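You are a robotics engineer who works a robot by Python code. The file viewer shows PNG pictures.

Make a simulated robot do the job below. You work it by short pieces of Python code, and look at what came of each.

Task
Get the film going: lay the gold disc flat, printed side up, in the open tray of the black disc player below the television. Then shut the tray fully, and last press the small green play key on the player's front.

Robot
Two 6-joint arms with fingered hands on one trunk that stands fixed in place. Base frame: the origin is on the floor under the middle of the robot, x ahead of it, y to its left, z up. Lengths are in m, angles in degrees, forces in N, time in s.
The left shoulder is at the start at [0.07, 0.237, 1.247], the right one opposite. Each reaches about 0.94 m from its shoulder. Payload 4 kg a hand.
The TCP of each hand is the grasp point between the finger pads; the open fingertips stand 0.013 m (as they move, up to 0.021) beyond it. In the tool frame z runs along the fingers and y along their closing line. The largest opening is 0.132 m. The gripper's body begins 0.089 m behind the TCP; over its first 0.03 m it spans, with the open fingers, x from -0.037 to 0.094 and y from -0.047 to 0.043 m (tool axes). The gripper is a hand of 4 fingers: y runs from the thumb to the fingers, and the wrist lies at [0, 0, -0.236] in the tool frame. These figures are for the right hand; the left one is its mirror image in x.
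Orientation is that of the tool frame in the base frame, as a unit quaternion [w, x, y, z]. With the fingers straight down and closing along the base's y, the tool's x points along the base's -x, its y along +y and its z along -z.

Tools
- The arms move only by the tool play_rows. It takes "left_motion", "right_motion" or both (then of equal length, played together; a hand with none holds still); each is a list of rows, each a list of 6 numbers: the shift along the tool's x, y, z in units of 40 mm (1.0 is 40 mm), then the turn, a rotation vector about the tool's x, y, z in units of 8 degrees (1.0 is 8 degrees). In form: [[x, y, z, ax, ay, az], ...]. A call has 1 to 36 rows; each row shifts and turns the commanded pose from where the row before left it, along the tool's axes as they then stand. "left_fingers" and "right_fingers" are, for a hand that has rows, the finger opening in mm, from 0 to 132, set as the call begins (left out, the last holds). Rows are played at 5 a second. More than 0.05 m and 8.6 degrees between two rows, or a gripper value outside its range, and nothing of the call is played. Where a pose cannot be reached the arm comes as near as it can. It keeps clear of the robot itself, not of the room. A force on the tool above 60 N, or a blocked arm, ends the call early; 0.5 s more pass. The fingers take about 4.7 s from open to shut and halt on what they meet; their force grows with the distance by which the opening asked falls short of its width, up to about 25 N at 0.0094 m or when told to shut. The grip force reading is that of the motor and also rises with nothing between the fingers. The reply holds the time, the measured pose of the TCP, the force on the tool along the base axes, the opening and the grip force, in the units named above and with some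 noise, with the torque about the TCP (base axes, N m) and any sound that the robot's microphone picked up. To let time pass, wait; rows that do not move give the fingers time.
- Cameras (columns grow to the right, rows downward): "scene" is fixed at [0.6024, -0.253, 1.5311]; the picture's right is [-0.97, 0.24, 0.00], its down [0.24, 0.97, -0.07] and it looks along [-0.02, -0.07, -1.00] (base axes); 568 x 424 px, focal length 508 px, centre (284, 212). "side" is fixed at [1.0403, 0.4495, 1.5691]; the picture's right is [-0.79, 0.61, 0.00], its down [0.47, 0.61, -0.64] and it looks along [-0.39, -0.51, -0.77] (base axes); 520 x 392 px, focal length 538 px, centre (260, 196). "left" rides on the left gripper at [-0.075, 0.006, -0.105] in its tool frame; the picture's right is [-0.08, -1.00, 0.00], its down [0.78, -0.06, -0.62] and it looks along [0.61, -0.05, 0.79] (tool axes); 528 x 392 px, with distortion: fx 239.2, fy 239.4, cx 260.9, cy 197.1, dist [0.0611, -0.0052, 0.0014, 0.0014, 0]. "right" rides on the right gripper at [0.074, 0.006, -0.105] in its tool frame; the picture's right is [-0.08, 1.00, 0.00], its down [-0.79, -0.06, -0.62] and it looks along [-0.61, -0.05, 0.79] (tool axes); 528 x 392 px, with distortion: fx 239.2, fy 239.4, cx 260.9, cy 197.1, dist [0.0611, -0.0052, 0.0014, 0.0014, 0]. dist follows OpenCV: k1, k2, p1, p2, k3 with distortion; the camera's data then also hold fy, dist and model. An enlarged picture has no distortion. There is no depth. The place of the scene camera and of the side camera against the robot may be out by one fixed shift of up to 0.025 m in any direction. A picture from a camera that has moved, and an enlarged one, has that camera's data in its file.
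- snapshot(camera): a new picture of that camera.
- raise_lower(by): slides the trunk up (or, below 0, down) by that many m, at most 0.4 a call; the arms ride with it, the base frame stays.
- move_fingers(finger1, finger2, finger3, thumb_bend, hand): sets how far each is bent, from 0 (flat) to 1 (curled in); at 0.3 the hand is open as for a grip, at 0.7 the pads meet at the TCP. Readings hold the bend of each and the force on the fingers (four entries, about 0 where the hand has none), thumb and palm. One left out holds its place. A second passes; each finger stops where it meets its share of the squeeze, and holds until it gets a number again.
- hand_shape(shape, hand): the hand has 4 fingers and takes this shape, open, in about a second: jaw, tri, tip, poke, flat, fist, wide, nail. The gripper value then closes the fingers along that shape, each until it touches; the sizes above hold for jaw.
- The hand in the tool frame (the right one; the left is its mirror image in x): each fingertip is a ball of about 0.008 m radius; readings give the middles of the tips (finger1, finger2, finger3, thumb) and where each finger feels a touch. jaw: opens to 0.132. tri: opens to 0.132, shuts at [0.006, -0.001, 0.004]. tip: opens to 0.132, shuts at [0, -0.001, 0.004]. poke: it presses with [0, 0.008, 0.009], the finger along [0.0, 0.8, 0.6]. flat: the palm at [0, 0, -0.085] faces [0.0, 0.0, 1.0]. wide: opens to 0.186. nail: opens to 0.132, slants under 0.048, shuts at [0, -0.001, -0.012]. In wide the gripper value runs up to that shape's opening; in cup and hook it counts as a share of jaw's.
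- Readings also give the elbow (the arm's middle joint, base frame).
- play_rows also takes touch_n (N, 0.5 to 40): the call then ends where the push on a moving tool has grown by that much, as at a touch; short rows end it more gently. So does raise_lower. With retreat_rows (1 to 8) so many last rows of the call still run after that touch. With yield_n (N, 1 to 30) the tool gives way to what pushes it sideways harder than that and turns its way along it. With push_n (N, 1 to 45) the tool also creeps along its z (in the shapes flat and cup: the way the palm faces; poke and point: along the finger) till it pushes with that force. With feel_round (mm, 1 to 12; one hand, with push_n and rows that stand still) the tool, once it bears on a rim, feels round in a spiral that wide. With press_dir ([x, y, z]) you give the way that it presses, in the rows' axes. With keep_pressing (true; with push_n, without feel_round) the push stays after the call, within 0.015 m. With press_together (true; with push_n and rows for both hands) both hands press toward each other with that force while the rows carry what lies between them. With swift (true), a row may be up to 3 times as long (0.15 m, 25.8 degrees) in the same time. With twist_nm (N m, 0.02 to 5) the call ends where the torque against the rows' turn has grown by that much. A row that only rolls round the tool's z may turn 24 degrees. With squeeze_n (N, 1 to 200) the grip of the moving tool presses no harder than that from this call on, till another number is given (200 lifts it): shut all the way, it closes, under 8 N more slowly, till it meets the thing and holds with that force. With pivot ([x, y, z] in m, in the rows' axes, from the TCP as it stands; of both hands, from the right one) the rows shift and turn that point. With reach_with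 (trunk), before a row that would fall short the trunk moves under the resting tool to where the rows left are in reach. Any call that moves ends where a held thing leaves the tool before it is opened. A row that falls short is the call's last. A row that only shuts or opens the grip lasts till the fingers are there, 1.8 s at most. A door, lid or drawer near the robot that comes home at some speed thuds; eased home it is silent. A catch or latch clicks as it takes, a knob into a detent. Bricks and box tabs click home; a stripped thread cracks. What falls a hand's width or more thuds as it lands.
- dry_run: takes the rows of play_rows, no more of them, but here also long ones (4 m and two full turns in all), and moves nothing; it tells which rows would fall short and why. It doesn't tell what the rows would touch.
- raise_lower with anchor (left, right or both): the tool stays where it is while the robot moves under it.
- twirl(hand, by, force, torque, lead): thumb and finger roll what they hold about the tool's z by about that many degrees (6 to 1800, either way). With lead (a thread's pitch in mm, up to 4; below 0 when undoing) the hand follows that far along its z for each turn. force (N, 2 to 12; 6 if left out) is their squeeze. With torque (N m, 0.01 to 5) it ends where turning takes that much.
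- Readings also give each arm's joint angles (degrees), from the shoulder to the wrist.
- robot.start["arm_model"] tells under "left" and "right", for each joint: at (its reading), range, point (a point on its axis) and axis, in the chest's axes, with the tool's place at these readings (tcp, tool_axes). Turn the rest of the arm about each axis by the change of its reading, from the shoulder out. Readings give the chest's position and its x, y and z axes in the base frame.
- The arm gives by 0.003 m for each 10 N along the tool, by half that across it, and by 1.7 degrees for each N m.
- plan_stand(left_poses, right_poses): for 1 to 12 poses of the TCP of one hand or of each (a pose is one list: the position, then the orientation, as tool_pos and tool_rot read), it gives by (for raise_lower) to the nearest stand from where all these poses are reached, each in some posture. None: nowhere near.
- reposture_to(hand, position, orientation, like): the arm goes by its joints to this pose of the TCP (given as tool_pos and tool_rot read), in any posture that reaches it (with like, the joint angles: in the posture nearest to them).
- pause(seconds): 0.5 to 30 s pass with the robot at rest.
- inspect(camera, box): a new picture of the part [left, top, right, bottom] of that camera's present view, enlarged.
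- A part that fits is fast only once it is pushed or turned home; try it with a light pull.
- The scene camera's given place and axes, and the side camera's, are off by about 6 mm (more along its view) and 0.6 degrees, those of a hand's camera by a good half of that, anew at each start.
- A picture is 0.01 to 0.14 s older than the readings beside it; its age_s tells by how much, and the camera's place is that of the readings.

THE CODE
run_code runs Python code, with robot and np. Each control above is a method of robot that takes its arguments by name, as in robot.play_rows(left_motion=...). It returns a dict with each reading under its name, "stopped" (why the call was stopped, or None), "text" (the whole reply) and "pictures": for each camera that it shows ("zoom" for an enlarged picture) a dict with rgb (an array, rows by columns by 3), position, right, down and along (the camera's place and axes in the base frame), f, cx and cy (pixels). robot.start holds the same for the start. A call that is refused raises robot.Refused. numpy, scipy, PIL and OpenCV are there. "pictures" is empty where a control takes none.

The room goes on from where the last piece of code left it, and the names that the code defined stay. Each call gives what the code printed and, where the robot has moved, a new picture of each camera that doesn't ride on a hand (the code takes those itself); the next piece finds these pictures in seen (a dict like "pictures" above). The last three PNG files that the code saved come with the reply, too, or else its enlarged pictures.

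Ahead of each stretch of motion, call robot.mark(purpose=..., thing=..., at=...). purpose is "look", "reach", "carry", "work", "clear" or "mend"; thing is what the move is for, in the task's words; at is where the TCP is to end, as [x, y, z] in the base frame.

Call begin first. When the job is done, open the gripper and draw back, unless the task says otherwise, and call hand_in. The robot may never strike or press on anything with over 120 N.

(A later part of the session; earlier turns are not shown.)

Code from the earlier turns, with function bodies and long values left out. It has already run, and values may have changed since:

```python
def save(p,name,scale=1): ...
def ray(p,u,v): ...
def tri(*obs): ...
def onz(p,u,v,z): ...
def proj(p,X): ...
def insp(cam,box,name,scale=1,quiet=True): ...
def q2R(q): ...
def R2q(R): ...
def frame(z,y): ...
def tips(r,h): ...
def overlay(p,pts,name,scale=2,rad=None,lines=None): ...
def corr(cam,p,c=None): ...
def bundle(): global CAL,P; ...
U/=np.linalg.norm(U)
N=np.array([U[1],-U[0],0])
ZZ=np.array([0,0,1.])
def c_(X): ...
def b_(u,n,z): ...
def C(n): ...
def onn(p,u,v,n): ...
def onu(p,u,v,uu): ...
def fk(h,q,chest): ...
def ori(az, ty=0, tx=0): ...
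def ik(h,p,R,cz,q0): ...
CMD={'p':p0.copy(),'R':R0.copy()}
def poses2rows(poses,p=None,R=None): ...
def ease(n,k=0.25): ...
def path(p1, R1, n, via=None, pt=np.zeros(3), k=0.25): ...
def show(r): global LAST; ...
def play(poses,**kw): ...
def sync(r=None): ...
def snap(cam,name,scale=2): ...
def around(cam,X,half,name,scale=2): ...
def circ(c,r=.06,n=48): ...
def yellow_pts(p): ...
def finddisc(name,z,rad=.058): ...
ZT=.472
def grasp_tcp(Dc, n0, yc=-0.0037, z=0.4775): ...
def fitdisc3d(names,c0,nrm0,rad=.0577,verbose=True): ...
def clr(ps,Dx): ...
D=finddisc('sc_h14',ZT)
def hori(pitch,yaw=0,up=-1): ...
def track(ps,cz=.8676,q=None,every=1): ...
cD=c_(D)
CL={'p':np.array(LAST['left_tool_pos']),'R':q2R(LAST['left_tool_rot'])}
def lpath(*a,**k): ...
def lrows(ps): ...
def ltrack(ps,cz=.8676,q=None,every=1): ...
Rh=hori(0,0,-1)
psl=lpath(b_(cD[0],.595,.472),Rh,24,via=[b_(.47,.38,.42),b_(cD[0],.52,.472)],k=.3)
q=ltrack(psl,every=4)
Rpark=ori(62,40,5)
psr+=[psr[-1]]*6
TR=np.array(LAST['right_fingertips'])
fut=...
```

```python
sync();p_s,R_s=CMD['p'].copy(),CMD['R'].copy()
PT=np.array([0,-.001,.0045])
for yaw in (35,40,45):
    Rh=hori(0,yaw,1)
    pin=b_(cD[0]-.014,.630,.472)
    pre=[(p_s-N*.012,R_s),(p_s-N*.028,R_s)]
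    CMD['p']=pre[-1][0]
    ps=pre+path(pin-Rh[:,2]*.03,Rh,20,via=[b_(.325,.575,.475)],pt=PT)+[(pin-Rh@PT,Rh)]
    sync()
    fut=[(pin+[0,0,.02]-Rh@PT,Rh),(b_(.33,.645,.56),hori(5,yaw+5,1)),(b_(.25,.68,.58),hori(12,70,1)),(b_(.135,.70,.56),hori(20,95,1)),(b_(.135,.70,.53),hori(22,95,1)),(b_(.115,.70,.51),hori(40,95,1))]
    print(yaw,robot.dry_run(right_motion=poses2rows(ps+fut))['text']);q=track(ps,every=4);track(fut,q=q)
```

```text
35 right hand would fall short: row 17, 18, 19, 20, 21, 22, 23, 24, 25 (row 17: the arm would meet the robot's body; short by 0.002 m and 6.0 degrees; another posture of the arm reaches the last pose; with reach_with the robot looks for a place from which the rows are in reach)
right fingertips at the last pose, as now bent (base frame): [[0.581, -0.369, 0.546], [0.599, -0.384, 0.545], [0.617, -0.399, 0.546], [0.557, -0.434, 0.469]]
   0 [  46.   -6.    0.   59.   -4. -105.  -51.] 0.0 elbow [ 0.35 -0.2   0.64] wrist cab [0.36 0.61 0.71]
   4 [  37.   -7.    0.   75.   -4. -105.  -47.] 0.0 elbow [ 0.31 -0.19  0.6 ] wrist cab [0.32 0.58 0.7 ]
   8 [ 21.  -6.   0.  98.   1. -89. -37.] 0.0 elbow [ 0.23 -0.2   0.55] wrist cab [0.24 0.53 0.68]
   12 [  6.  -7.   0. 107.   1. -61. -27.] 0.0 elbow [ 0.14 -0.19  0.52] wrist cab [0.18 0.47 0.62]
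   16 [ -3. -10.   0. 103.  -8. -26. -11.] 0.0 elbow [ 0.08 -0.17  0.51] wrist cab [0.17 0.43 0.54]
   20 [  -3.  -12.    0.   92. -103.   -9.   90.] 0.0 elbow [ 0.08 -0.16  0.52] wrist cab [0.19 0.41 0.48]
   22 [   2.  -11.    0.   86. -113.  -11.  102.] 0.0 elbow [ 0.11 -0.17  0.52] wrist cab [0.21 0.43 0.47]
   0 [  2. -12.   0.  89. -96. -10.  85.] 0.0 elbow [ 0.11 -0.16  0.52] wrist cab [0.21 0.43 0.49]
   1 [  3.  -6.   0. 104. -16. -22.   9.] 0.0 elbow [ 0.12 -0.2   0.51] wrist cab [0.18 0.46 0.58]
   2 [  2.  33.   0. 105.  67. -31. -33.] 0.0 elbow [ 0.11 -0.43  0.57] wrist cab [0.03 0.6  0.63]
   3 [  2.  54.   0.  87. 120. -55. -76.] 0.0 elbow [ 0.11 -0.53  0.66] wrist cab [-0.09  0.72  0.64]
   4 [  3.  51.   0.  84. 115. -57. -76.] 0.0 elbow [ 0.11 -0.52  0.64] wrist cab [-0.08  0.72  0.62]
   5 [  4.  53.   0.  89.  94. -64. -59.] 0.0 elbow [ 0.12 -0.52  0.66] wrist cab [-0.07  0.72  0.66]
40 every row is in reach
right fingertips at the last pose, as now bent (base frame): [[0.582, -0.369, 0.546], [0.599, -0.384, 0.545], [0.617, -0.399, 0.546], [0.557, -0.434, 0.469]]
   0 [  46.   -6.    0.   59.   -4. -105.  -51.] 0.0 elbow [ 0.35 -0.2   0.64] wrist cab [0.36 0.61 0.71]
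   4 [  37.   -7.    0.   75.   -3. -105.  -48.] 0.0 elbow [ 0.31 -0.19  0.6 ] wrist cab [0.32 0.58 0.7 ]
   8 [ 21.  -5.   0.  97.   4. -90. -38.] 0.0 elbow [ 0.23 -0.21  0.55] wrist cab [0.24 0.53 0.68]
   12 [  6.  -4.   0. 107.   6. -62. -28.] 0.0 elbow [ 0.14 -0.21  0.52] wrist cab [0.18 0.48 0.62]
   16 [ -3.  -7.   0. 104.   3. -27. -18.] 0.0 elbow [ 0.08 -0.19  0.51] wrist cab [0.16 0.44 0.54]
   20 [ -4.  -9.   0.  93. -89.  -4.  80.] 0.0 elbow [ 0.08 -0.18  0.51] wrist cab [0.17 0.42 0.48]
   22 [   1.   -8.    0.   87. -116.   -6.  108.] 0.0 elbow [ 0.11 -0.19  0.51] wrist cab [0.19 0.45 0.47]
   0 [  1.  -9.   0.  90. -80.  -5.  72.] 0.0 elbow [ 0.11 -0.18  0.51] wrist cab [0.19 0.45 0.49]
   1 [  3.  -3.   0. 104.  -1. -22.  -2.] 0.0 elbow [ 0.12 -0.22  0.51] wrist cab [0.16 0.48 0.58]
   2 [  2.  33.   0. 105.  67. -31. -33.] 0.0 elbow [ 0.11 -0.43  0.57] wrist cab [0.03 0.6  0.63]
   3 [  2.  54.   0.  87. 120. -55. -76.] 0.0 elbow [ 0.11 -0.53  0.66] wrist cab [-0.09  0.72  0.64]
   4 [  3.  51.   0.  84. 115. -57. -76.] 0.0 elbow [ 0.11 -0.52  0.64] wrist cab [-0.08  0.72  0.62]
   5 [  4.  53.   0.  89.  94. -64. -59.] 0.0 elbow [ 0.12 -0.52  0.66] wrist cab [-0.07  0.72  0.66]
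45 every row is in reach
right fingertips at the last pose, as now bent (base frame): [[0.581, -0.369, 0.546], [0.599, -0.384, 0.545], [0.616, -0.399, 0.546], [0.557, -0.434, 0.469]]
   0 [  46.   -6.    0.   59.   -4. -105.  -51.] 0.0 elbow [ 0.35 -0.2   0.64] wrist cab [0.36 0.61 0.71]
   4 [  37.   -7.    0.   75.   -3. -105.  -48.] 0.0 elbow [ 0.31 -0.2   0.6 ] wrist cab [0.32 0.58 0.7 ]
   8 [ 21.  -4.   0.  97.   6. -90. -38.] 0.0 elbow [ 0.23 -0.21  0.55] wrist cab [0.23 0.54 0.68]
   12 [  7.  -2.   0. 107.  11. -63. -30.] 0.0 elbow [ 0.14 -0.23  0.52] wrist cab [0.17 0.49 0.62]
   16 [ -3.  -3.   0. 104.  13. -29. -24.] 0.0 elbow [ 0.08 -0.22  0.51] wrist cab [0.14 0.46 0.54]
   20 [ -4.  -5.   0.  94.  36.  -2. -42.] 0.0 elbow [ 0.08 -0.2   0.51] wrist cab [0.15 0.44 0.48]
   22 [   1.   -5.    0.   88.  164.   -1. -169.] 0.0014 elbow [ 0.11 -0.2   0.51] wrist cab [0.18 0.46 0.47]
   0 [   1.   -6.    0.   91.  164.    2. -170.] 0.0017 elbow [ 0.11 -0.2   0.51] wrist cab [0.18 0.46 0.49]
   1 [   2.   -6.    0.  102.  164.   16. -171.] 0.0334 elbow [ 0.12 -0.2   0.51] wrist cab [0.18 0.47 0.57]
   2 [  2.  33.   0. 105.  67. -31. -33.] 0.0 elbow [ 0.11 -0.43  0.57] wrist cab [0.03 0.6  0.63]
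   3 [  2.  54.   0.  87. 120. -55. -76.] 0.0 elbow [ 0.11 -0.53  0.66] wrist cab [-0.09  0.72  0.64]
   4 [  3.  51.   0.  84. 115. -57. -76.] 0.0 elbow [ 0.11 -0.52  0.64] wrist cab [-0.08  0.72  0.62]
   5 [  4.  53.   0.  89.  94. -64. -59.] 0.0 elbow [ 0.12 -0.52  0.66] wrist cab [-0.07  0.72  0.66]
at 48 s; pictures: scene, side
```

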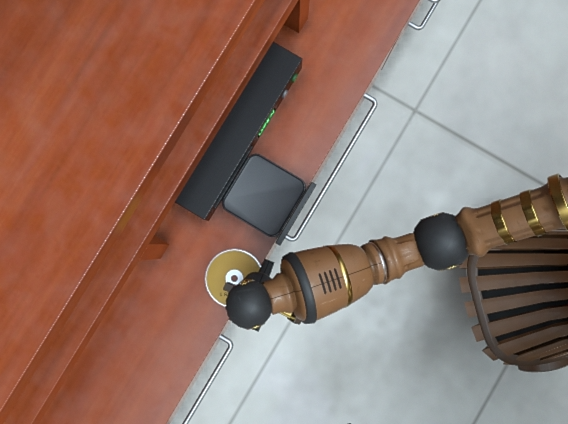

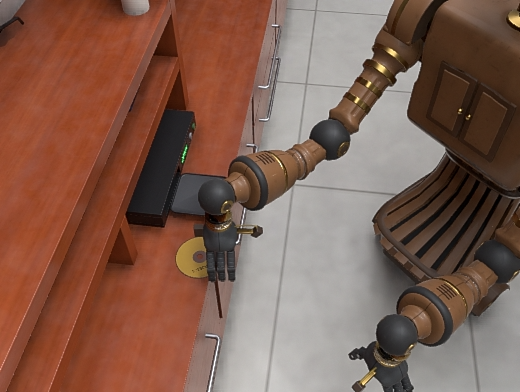

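```python
sync();p_s,R_s=CMD['p'].copy(),CMD['R'].copy()
Rh=hori(10,44,1)
pin=b_(cD[0]-.012,.6305,.4715)
robot.mark(purpose='mend',thing='gold disc',at=[float(x) for x in pin-Rh@PT])
r=play(path(p_s-N*.035-U*.004,R_s,4,k=.3))
r=robot.hand_shape(shape='tip',hand='right');show(r);print(r['right_fingertips'])
ps=path(pin-N*.030-U*.016,Rh,21,via=[b_(.335,.575,.472)],pt=PT,k=.3)
TP=np.array(r['right_fingertips'])
print(np.array([[c_(w)[1] for w in TP@R.T+p] for p,R in ps]).round(3).T)
print(np.array([[w[2] for w in TP@R.T+p] for p,R in ps]).round(3).T)
print(robot.dry_run(right_motion=poses2rows(ps+[(pin-Rh@PT,Rh)]))['text']);track(ps+[(pin-Rh@PT,Rh)],every=4)
print(np.linalg.norm(np.array(poses2rows(ps))[:,3:],axis=1).max()*8)
```

```text
t 48.1 stopped stopped in row 1 (right hand): the held thing left the tool; the commanded pose is now the measured one
 tcp [ 0.6896 -0.1808  0.4696] cab [0.3592 0.6158 0.4696] err [ 0.0218 -0.0164  0.0007] rot err [ 0.   -0.   -0.14]
 F [0.1, 0.4, -0.3] T [0.0, -0.04, 0.01] open 0.0894 grip 0.1 ff [0.0, 0.1, 0.1, 0.0, 0.0, 0.0] bend [0.43, 0.43, 0.43, 0.43]
 q [47.2, -5.5, 0.0, 57.7, -4.1, -104.7, -51.2] chest [-0.0006, 0.0012, 0.8676] left [0.5788, 0.2361, 0.3801]
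 tips cab [[0.4082, 0.5843, 0.4637], [0.4119, 0.6072, 0.4638], [0.4155, 0.63, 0.4643], [0.3054, 0.6243, 0.4649]]
 extra {"right joints allow a turn about the tool's z of": [220.0, -120.0], 'stopped in row 1 (right hand)': 'the held thing left the tool; the commanded pose is now the measured one'}
t 49.0 stopped None
 tcp [ 0.6897 -0.181   0.4693] cab [0.3592 0.616  0.4693] err [ 0.0219 -0.0166  0.0004] rot err [ 0.   -0.   -0.14]
 F [0.1, -0.7, -0.7] T [0.01, -0.01, -0.02] open 0.1315 grip 0.2 ff [0.1, 0.0, 0.0, 0.0, 0.0, 0.1] bend [0.05, 0.3, 0.05, 0.31]
 q [47.2, -5.5, 0.0, 57.6, -4.1, -104.7, -51.2] chest [-0.0005, 0.0011, 0.8676] left [0.5788, 0.236, 0.3801]
 tips cab [[0.453, 0.5781, 0.4795], [0.4317, 0.6043, 0.4634], [0.4602, 0.623, 0.4799], [0.2862, 0.6274, 0.4646]]
[[0.0226, 0.0986, -0.0102], [0.0001, 0.0735, 0.006], [-0.0229, 0.0987, -0.0104], [0.0002, -0.0739, 0.0046]]
[[0.551 0.552 0.554 0.555 0.558 0.56  0.563 0.566 0.568 0.571 0.573 0.576
  0.578 0.58  0.581 0.583 0.584 0.585 0.586 0.587 0.587]
 [0.577 0.578 0.579 0.581 0.583 0.585 0.587 0.589 0.592 0.594 0.596 0.598
  0.601 0.602 0.604 0.606 0.608 0.609 0.61  0.61  0.611]
 [0.596 0.597 0.599 0.601 0.603 0.606 0.608 0.61  0.612 0.614 0.615 0.616
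  0.617 0.618 0.619 0.619 0.619 0.619 0.619 0.618 0.618]
 [0.599 0.597 0.595 0.592 0.588 0.584 0.581 0.579 0.577 0.575 0.575 0.575
  0.575 0.577 0.578 0.581 0.584 0.586 0.589 0.59  0.591]]
[[0.481 0.484 0.488 0.494 0.5   0.508 0.516 0.523 0.53  0.537 0.543 0.549
  0.554 0.559 0.563 0.566 0.569 0.57  0.571 0.572 0.572]
 [0.465 0.467 0.471 0.476 0.481 0.488 0.495 0.501 0.507 0.513 0.519 0.524
  0.528 0.533 0.536 0.539 0.542 0.543 0.544 0.544 0.545]
 [0.482 0.485 0.491 0.497 0.505 0.514 0.523 0.531 0.538 0.545 0.551 0.557
  0.562 0.566 0.569 0.571 0.572 0.573 0.573 0.572 0.572]
 [0.463 0.461 0.459 0.455 0.451 0.446 0.441 0.436 0.431 0.426 0.422 0.417
  0.414 0.41  0.407 0.404 0.402 0.401 0.4   0.4   0.4  ]]
every row is in reach
right fingertips at the last pose, as now bent (base frame): [[0.72, -0.193, 0.573], [0.731, -0.216, 0.545], [0.719, -0.239, 0.573], [0.704, -0.216, 0.401]]
   0 [  42.   -8.    0.   67.   -6. -108.  -50.] 0.0 elbow [ 0.33 -0.19  0.62] wrist cab [0.35 0.59 0.71]
   4 [  32.   -6.    0.   83.   -1. -102.  -44.] 0.0 elbow [ 0.29 -0.2   0.58] wrist cab [0.3  0.56 0.7 ]
   8 [ 18.  -5.   0. 100.   5. -85. -34.] 0.0 elbow [ 0.21 -0.21  0.54] wrist cab [0.22 0.52 0.67]
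   12 [  6.  -5.   0. 107.   6. -60. -24.] 0.0 elbow [ 0.14 -0.21  0.52] wrist cab [0.18 0.48 0.62]
   16 [ -2.  -7.   0. 104.   2. -30. -14.] 0.0 elbow [ 0.09 -0.19  0.51] wrist cab [0.16 0.44 0.55]
   20 [ -3.  -9.   0.  99.  -7. -15.  -2.] 0.0 elbow [ 0.08 -0.18  0.51] wrist cab [0.17 0.43 0.51]
   21 [  2.  -7.   0.  94.  -9. -15.   2.] 0.0 elbow [ 0.11 -0.2   0.51] wrist cab [0.18 0.46 0.51]
5.729056616481371
at 49 s; pictures: scene, side
```

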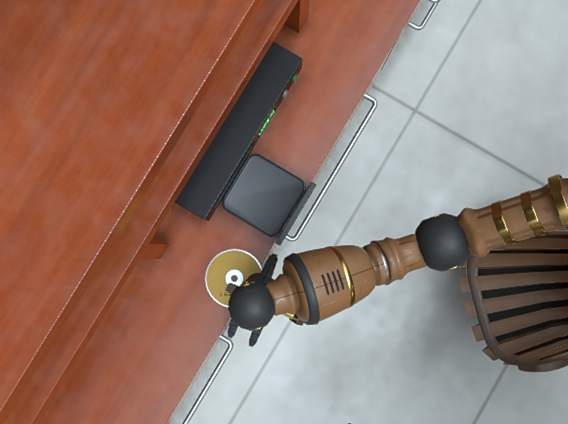

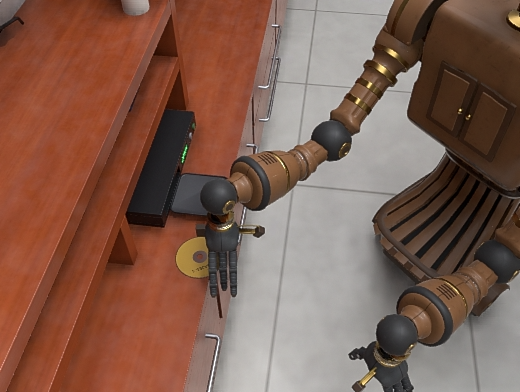

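```python
def play(poses,**kw):
    r=robot.play_rows(right_motion=poses2rows(poses),**kw)
    CMD['p'],CMD['R']=poses[-1][0].copy(),poses[-1][1].copy();show(r)
    if r['stopped']: sync(r)
    return r
sync()
ps=path(pin-N*.026-U*.016,Rh,22,via=[b_(.355,.555,.470),b_(.32,.58,.472)],pt=PT,k=.25)
out=[]
for i,(p,R) in enumerate(ps):
    a=max(.022,.074-.014*(.2*(i+1)+.3));W=np.array([[0,a,.005],[0,-a-.002,.004],TP[2]])@R.T+p
    rad=np.linalg.norm((W-D)[:,:2],axis=1)
    out.append([np.hypot(np.maximum(rad-.06,0),W[:,2]-.4705).min(),np.hypot(np.maximum(.6443-W@N,0),np.maximum(W[:,2]-.470,0)).min()])
out=np.array(out);print(out.round(3).T)
t=robot.dry_run(right_motion=poses2rows(ps))['text'];print(t)
assert t.startswith('every') and out.min()>.015
r=play(ps,right_fingers=26,squeeze_n=12);print(r['right_fingertips'])
T15=tips(r,'right')
around('scene',pin,65,'sc_h15');around('side',pin,65,'sd_h15');snap('right','r_15')
D=finddisc('sc_h15',ZT);finddisc('sd_h15',ZT)
```

```text
[[0.03  0.032 0.036 0.039 0.041 0.042 0.043 0.043 0.043 0.043 0.043 0.042
  0.041 0.039 0.038 0.035 0.033 0.031 0.03  0.029 0.028 0.028]
 [0.021 0.026 0.033 0.042 0.049 0.057 0.062 0.064 0.065 0.066 0.066 0.065
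  0.063 0.062 0.059 0.056 0.053 0.05  0.048 0.046 0.044 0.043]]
every row is in reach
right fingertips at the last pose, as now bent (base frame): [[0.669, -0.169, 0.573], [0.68, -0.193, 0.544], [0.668, -0.215, 0.573], [0.652, -0.192, 0.4]]
t 53.8 stopped None
 tcp [ 0.6622 -0.1913  0.4722] cab [0.3324 0.6038 0.4722] err [ 0.003  -0.0004 -0.0011] rot err [-0.29  0.1   0.28]
 F [0.1, 0.8, 0.0] T [0.02, 0.01, -0.02] open 0.0267 grip 0.1 ff [0.0, 0.1, 0.1, 0.1, 0.1, 0.0] bend [0.04, 0.62, 0.04, 0.62]
 q [-2.5, -8.2, 0.0, 98.3, -6.8, -15.9, -1.7] chest [-0.0005, 0.0011, 0.8676] left [0.5788, 0.236, 0.3801]
 tips cab [[0.3554, 0.5944, 0.5699], [0.3388, 0.609, 0.4926], [0.3221, 0.6256, 0.5711], [0.3319, 0.6037, 0.4488]]
 extra {"right joints allow a turn about the tool's z of": [170.0, -170.0]}
[[0.0225, 0.0979, -0.008], [0.0008, 0.0215, 0.0044], [-0.0231, 0.0987, -0.0091], [-0.0002, -0.0231, 0.0036]]
sc_h15 (424, 568, 3) 2217.2
sd_h15 (392, 520, 3) 2154.0
sc_h15 disc cab [0.3615 0.6777 0.472 ] r 0.0569 n 329
sd_h15 disc cab [0.3611 0.6778 0.472 ] r 0.0576 n 253
at 54 s; pictures: scene, side, sc_h15.png, sd_h15.png, r_15.png
```

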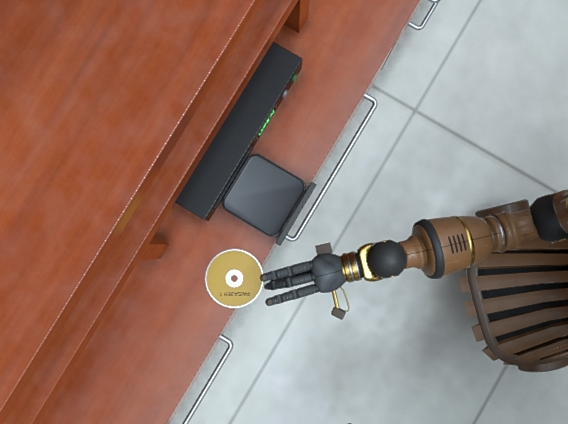

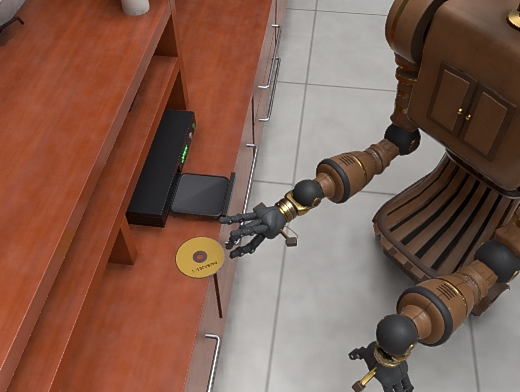

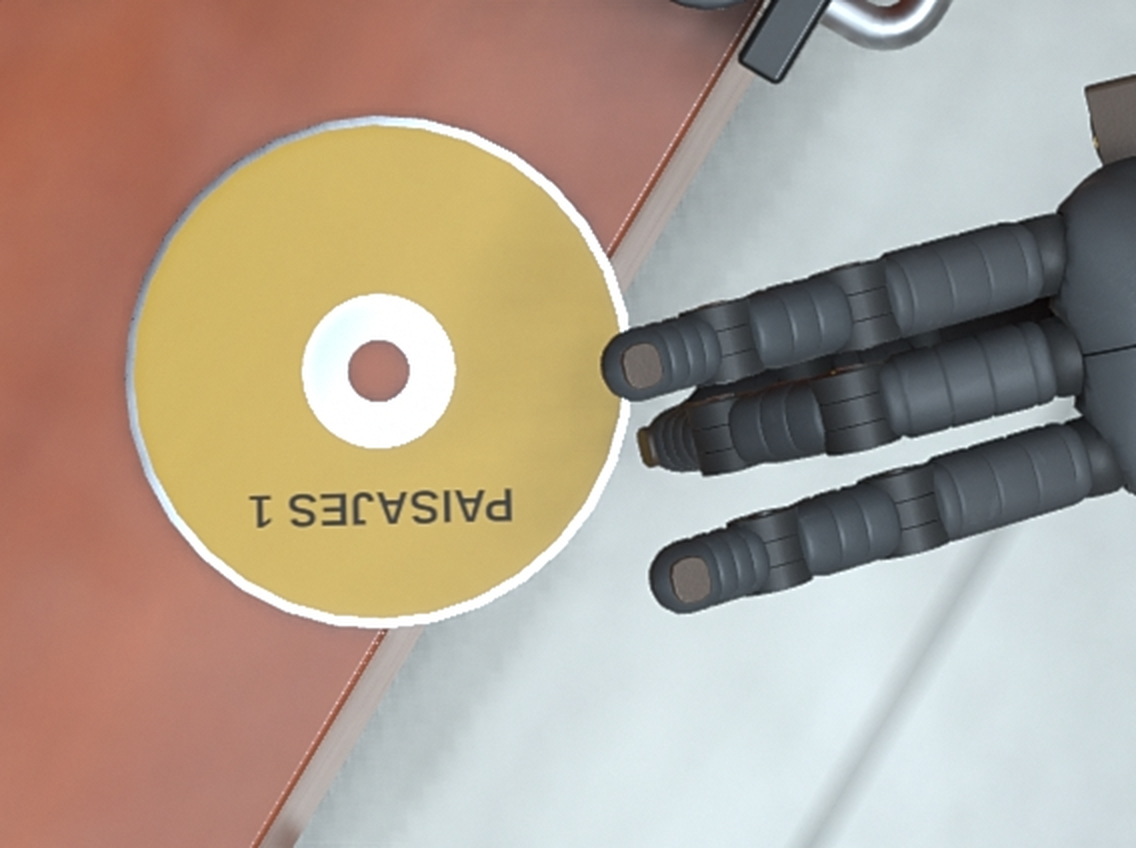

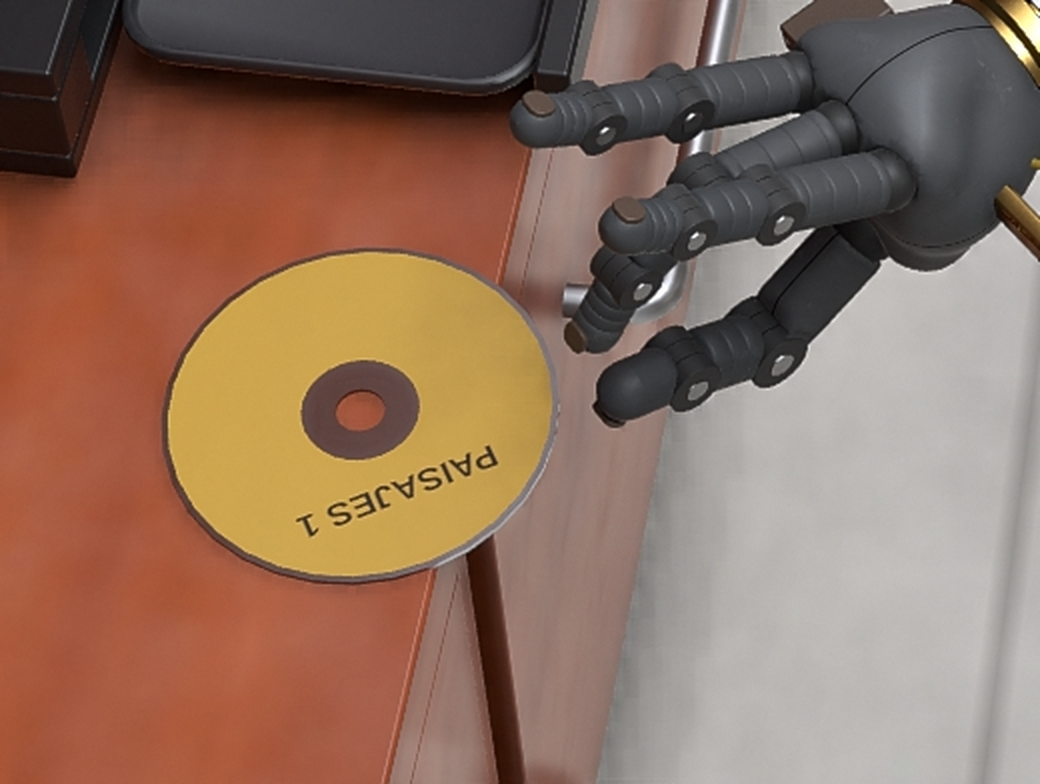

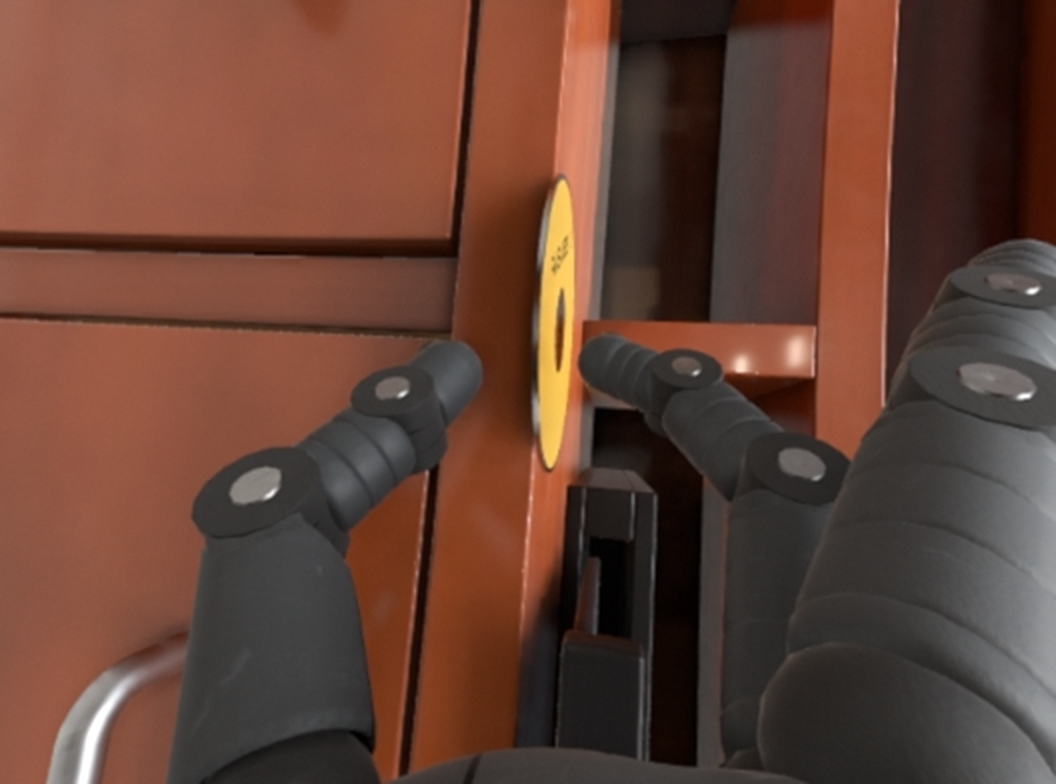

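```python
def intool(name,u,v,x,r=None):
    r=r or LAST;R=q2R(r['right_tool_rot']);p=np.array(r['right_tool_pos'])
    o,d=ray(C(name),u,v);o=R.T@(o-p);d=R.T@d;return o+d*(x-o[0])/d[0]
print('thumb joints',intool('r_15',196,193,.0115),intool('r_15',127,243,.0125),'finger',intool('r_15',343,183,.010),intool('r_15',401,232,.011))
sync()
pin=b_(c_(D)[0]-.012,.6315,.4718)
robot.mark(purpose='reach',thing='gold disc',at=[float(x) for x in pin-Rh@PT])
ps=path(pin,Rh,7,pt=PT,k=.45)
r=play(ps,right_fingers=14)
e=pin-(np.array(r['right_tool_pos'])+q2R(r['right_tool_rot'])@PT);print('miss',c_(e))
snap('right','r_16')
if r['stopped'] is None and np.linalg.norm(e)<.004:
    r=play([(CMD['p']+e*.6,Rh)]*8,right_fingers=0,squeeze_n=12);print(r['right_fingertips'])
around('side',pin,55,'sd_h17');around('scene',pin,55,'sc_h17');snap('right','r_17')
dc,dn_=fitdisc3d(['sc_h17','sd_h17'],D,ZZ)
```

```text
thumb joints [ 0.0115 -0.029  -0.0156] [ 0.0125 -0.0472 -0.0448] finger [ 0.01    0.0386 -0.0123] [ 0.011   0.0494 -0.0444]
t 55.7 stopped None
 tcp [ 0.6883 -0.1998  0.4746] cab [0.3449 0.6283 0.4746] err [-0.0013 -0.0011  0.001 ] rot err [ 0.01  0.1  -0.32]
 F [-0.2, -0.7, 0.2] T [0.0, 0.02, 0.04] open 0.0154 grip 0.1 ff [0.0, 0.1, 0.0, 0.1, 0.0, 0.0] bend [0.03, 0.66, 0.04, 0.65]
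 q [1.8, -6.6, 0.0, 94.0, -9.2, -15.8, 2.8] chest [-0.0005, 0.0011, 0.8676] left [0.5788, 0.236, 0.3801]
 tips cab [[0.3669, 0.6186, 0.5733], [0.3505, 0.6339, 0.4885], [0.3339, 0.6503, 0.5734], [0.3445, 0.6278, 0.4581]]
 extra {"right joints allow a turn about the tool's z of": [170.0, -170.0]}
miss [ 0.0017  0.0001 -0.001 ]
t 57.8 stopped None
 tcp [ 0.6901 -0.1988  0.474 ] cab [0.3469 0.6289 0.474 ] err [-0.0003 -0.0008  0.001 ] rot err [ 0.01  0.1  -0.32]
 F [-0.1, -1.1, 0.5] T [0.01, -0.07, -0.01] open 0.0001 grip 12.0 ff [0.0, 10.6, 0.0, 0.0, 10.3, 0.0] bend [0.24, 0.71, 0.19, 0.69]
 q [2.1, -6.6, 0.0, 93.6, -9.5, -15.6, 3.0] chest [-0.0006, 0.0011, 0.8676] left [0.5788, 0.236, 0.3801]
 tips cab [[0.3758, 0.6254, 0.5519], [0.3506, 0.6325, 0.4781], [0.3408, 0.6553, 0.5584], [0.3481, 0.6302, 0.4641]]
 extra {'left_mean force': [0.19, -0.04, -0.08], 'right_mean force': [0.1, -0.15, 0.05], 'right_touch': [None, [-0.0004, -0.0002, 0.0048], None, [0.0005, -0.0022, 0.0019]], "right joints allow a turn about the tool's z of": [170.0, -170.0]}
[[0.0233, 0.0798, 0.0036], [0.0002, 0.0049, 0.0044], [-0.0226, 0.0857, -0.0001], [0.0, -0.0094, 0.0035]]
sd_h17 (392, 520, 3) 2543.3
sc_h17 (424, 568, 3) 2592.4
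centre cab [0.3612 0.6777 0.4724] normal cab [0.0125 0.0103 0.9999] tilt 0.9 inl 498 / 1351 rms 0.0003
at 58 s; pictures: scene, side, sd_h17.png, sc_h17.png, r_17.png
```

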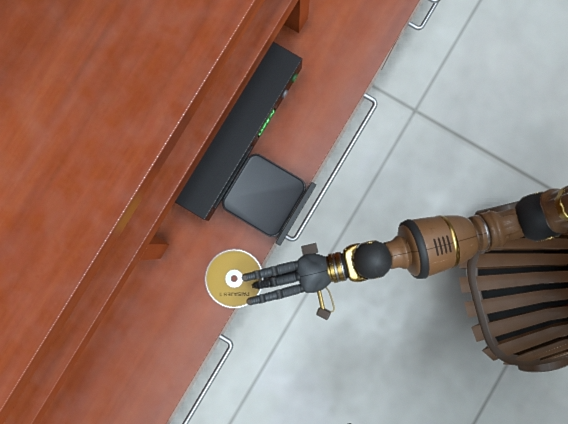

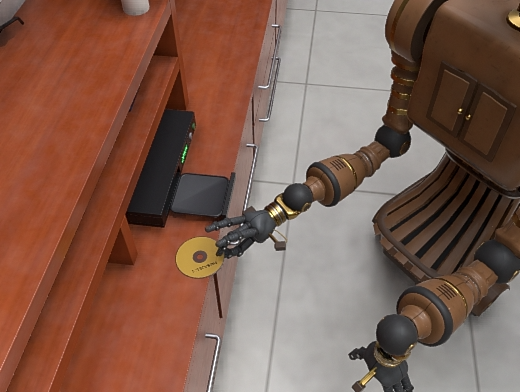

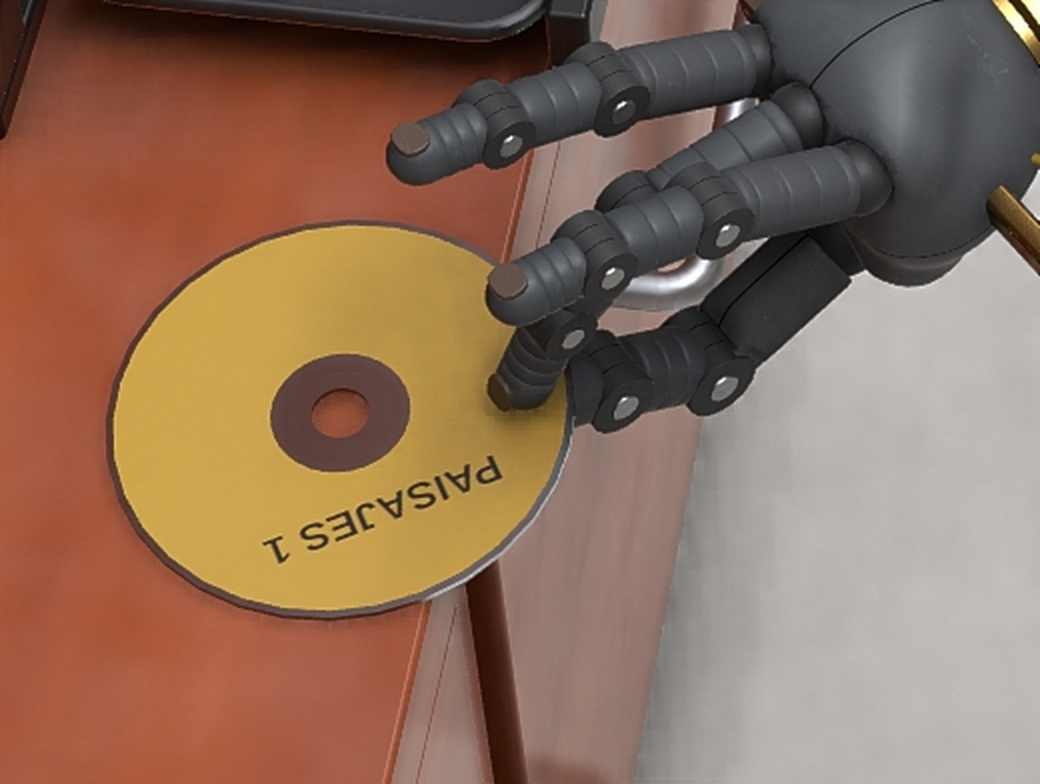

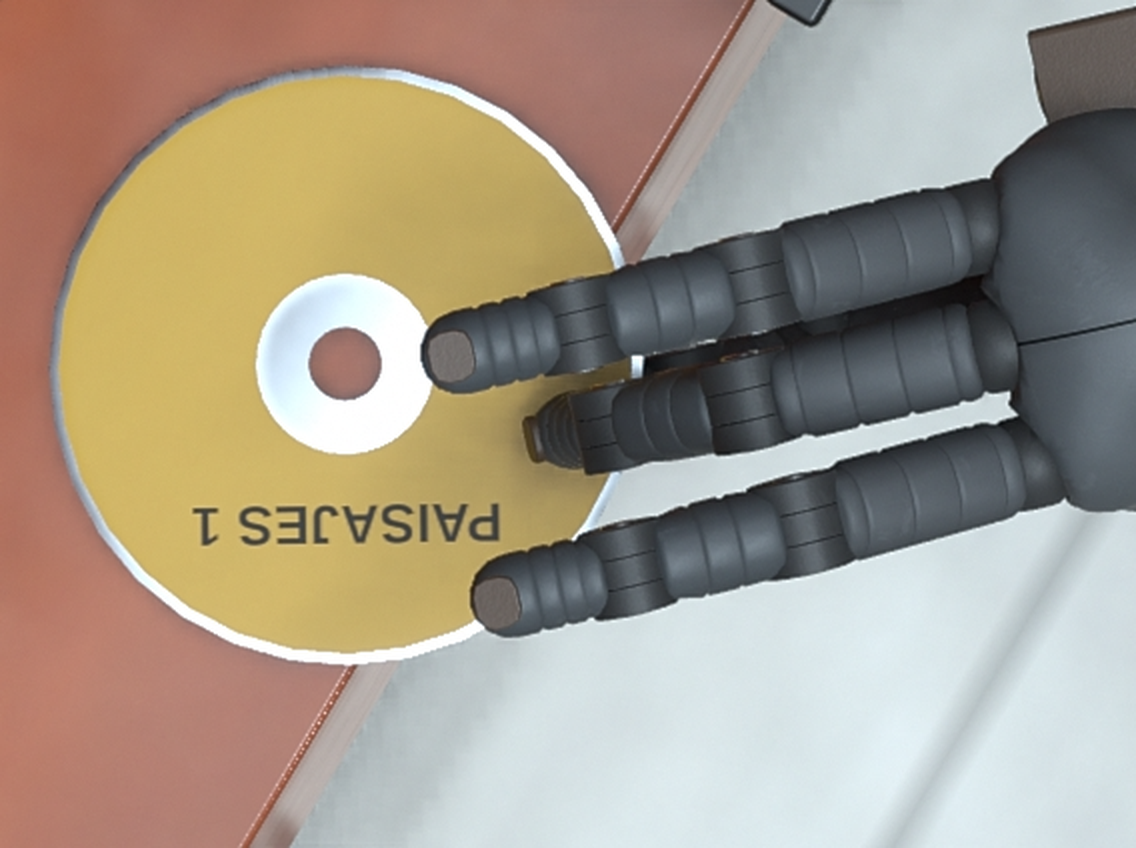

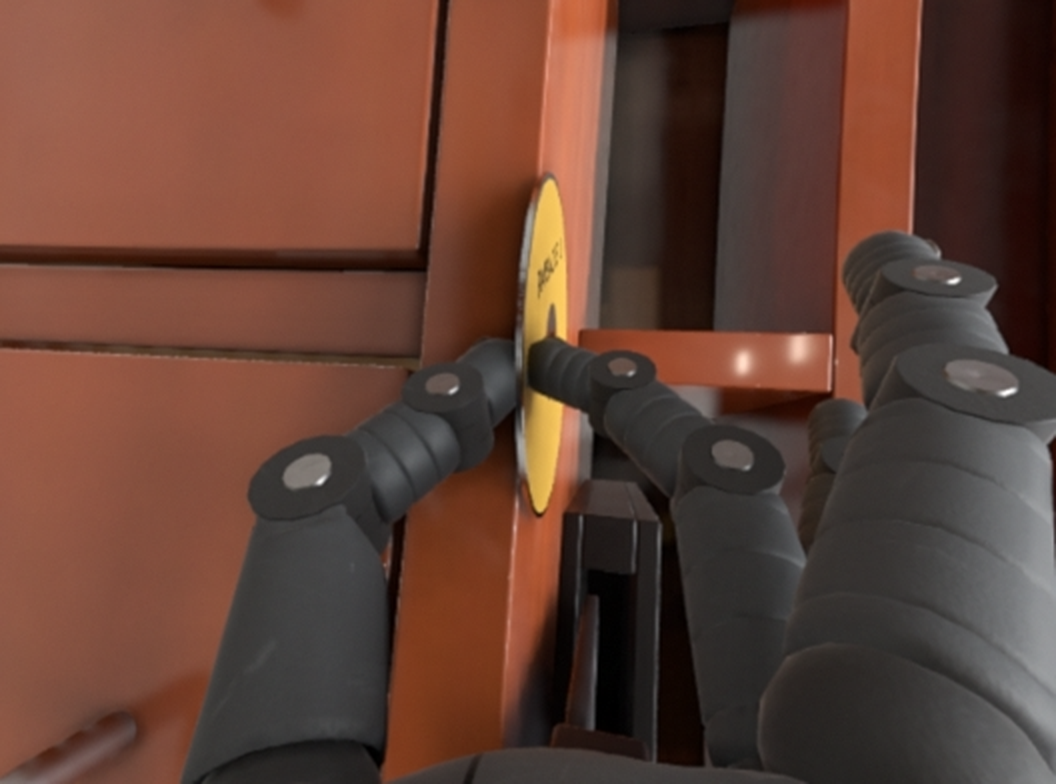

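```python
print('thumb joints',intool('r_17',442/2,383/2,.0115),intool('r_17',307/2,470/2,.0125))
pn=CMD['p']+Rh@PT
ps=path(pn+[0,0,.10]+N*.012,Rh,12,via=[pn+[0,0,.06]],pt=PT,k=.5)
robot.mark(purpose='carry',thing='gold disc',at=[float(x) for x in b_(.14,.695,.53)])
r=play(ps)
pn=CMD['p']+Rh@PT
around('side',pn+N*.03,55,'sd_h18');around('scene',pn+N*.03,55,'sc_h18');snap('right','r_18')
dc,dn_=fitdisc3d(['sc_h18','sd_h18'],D+[0,0,.092]+N*.012,Rh[:,1])
def disc_in_tool(dc,dn_):
    R=q2R(LAST['right_tool_rot']);p=np.array(LAST['right_tool_pos']);a,b=R.T@(dc-p),R.T@dn_;print('in tool',a,b);return a,b
DC,DN=disc_in_tool(dc,dn_)
```

```text
thumb joints [ 0.0115 -0.0194 -0.0138] [ 0.0125 -0.041  -0.0401]
t 60.6 stopped None
 tcp [ 0.6967 -0.2077  0.5743] cab [0.3452 0.6398 0.5743] err [-0.0022 -0.0012  0.0013] rot err [ 0.01  0.1  -0.32]
 F [-0.1, -0.8, -0.1] T [0.0, 0.0, 0.02] open 0.0001 grip 12.5 ff [0.0, 10.0, 0.1, 0.0, 10.2, 0.0] bend [0.27, 0.71, 0.23, 0.69]
 q [5.7, -6.7, 0.0, 106.5, -5.6, -32.1, -1.3] chest [-0.0005, 0.0011, 0.8676] left [0.5788, 0.236, 0.3801]
 tips cab [[0.3745, 0.6371, 0.6507], [0.3489, 0.6434, 0.5784], [0.3401, 0.6682, 0.6537], [0.3453, 0.64, 0.5656]]
 extra {'right_touch': [None, [0.0, 0.0, 0.0037], None, [-0.0007, -0.0024, 0.0039]], "right joints allow a turn about the tool's z of": [170.0, -170.0]}
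sd_h18 (392, 520, 3) 2543.3
sc_h18 (424, 568, 3) 2592.4
centre cab [0.3598 0.6876 0.5594] normal cab [0.2114 0.245  0.9462] tilt 18.9 inl 619 / 1457 rms 0.00019
in tool [-0.0224 -0.0069  0.0466] [-0.0163  0.9882  0.1523]
at 61 s; pictures: scene, side, sd_h18.png, sc_h18.png, r_18.png
```

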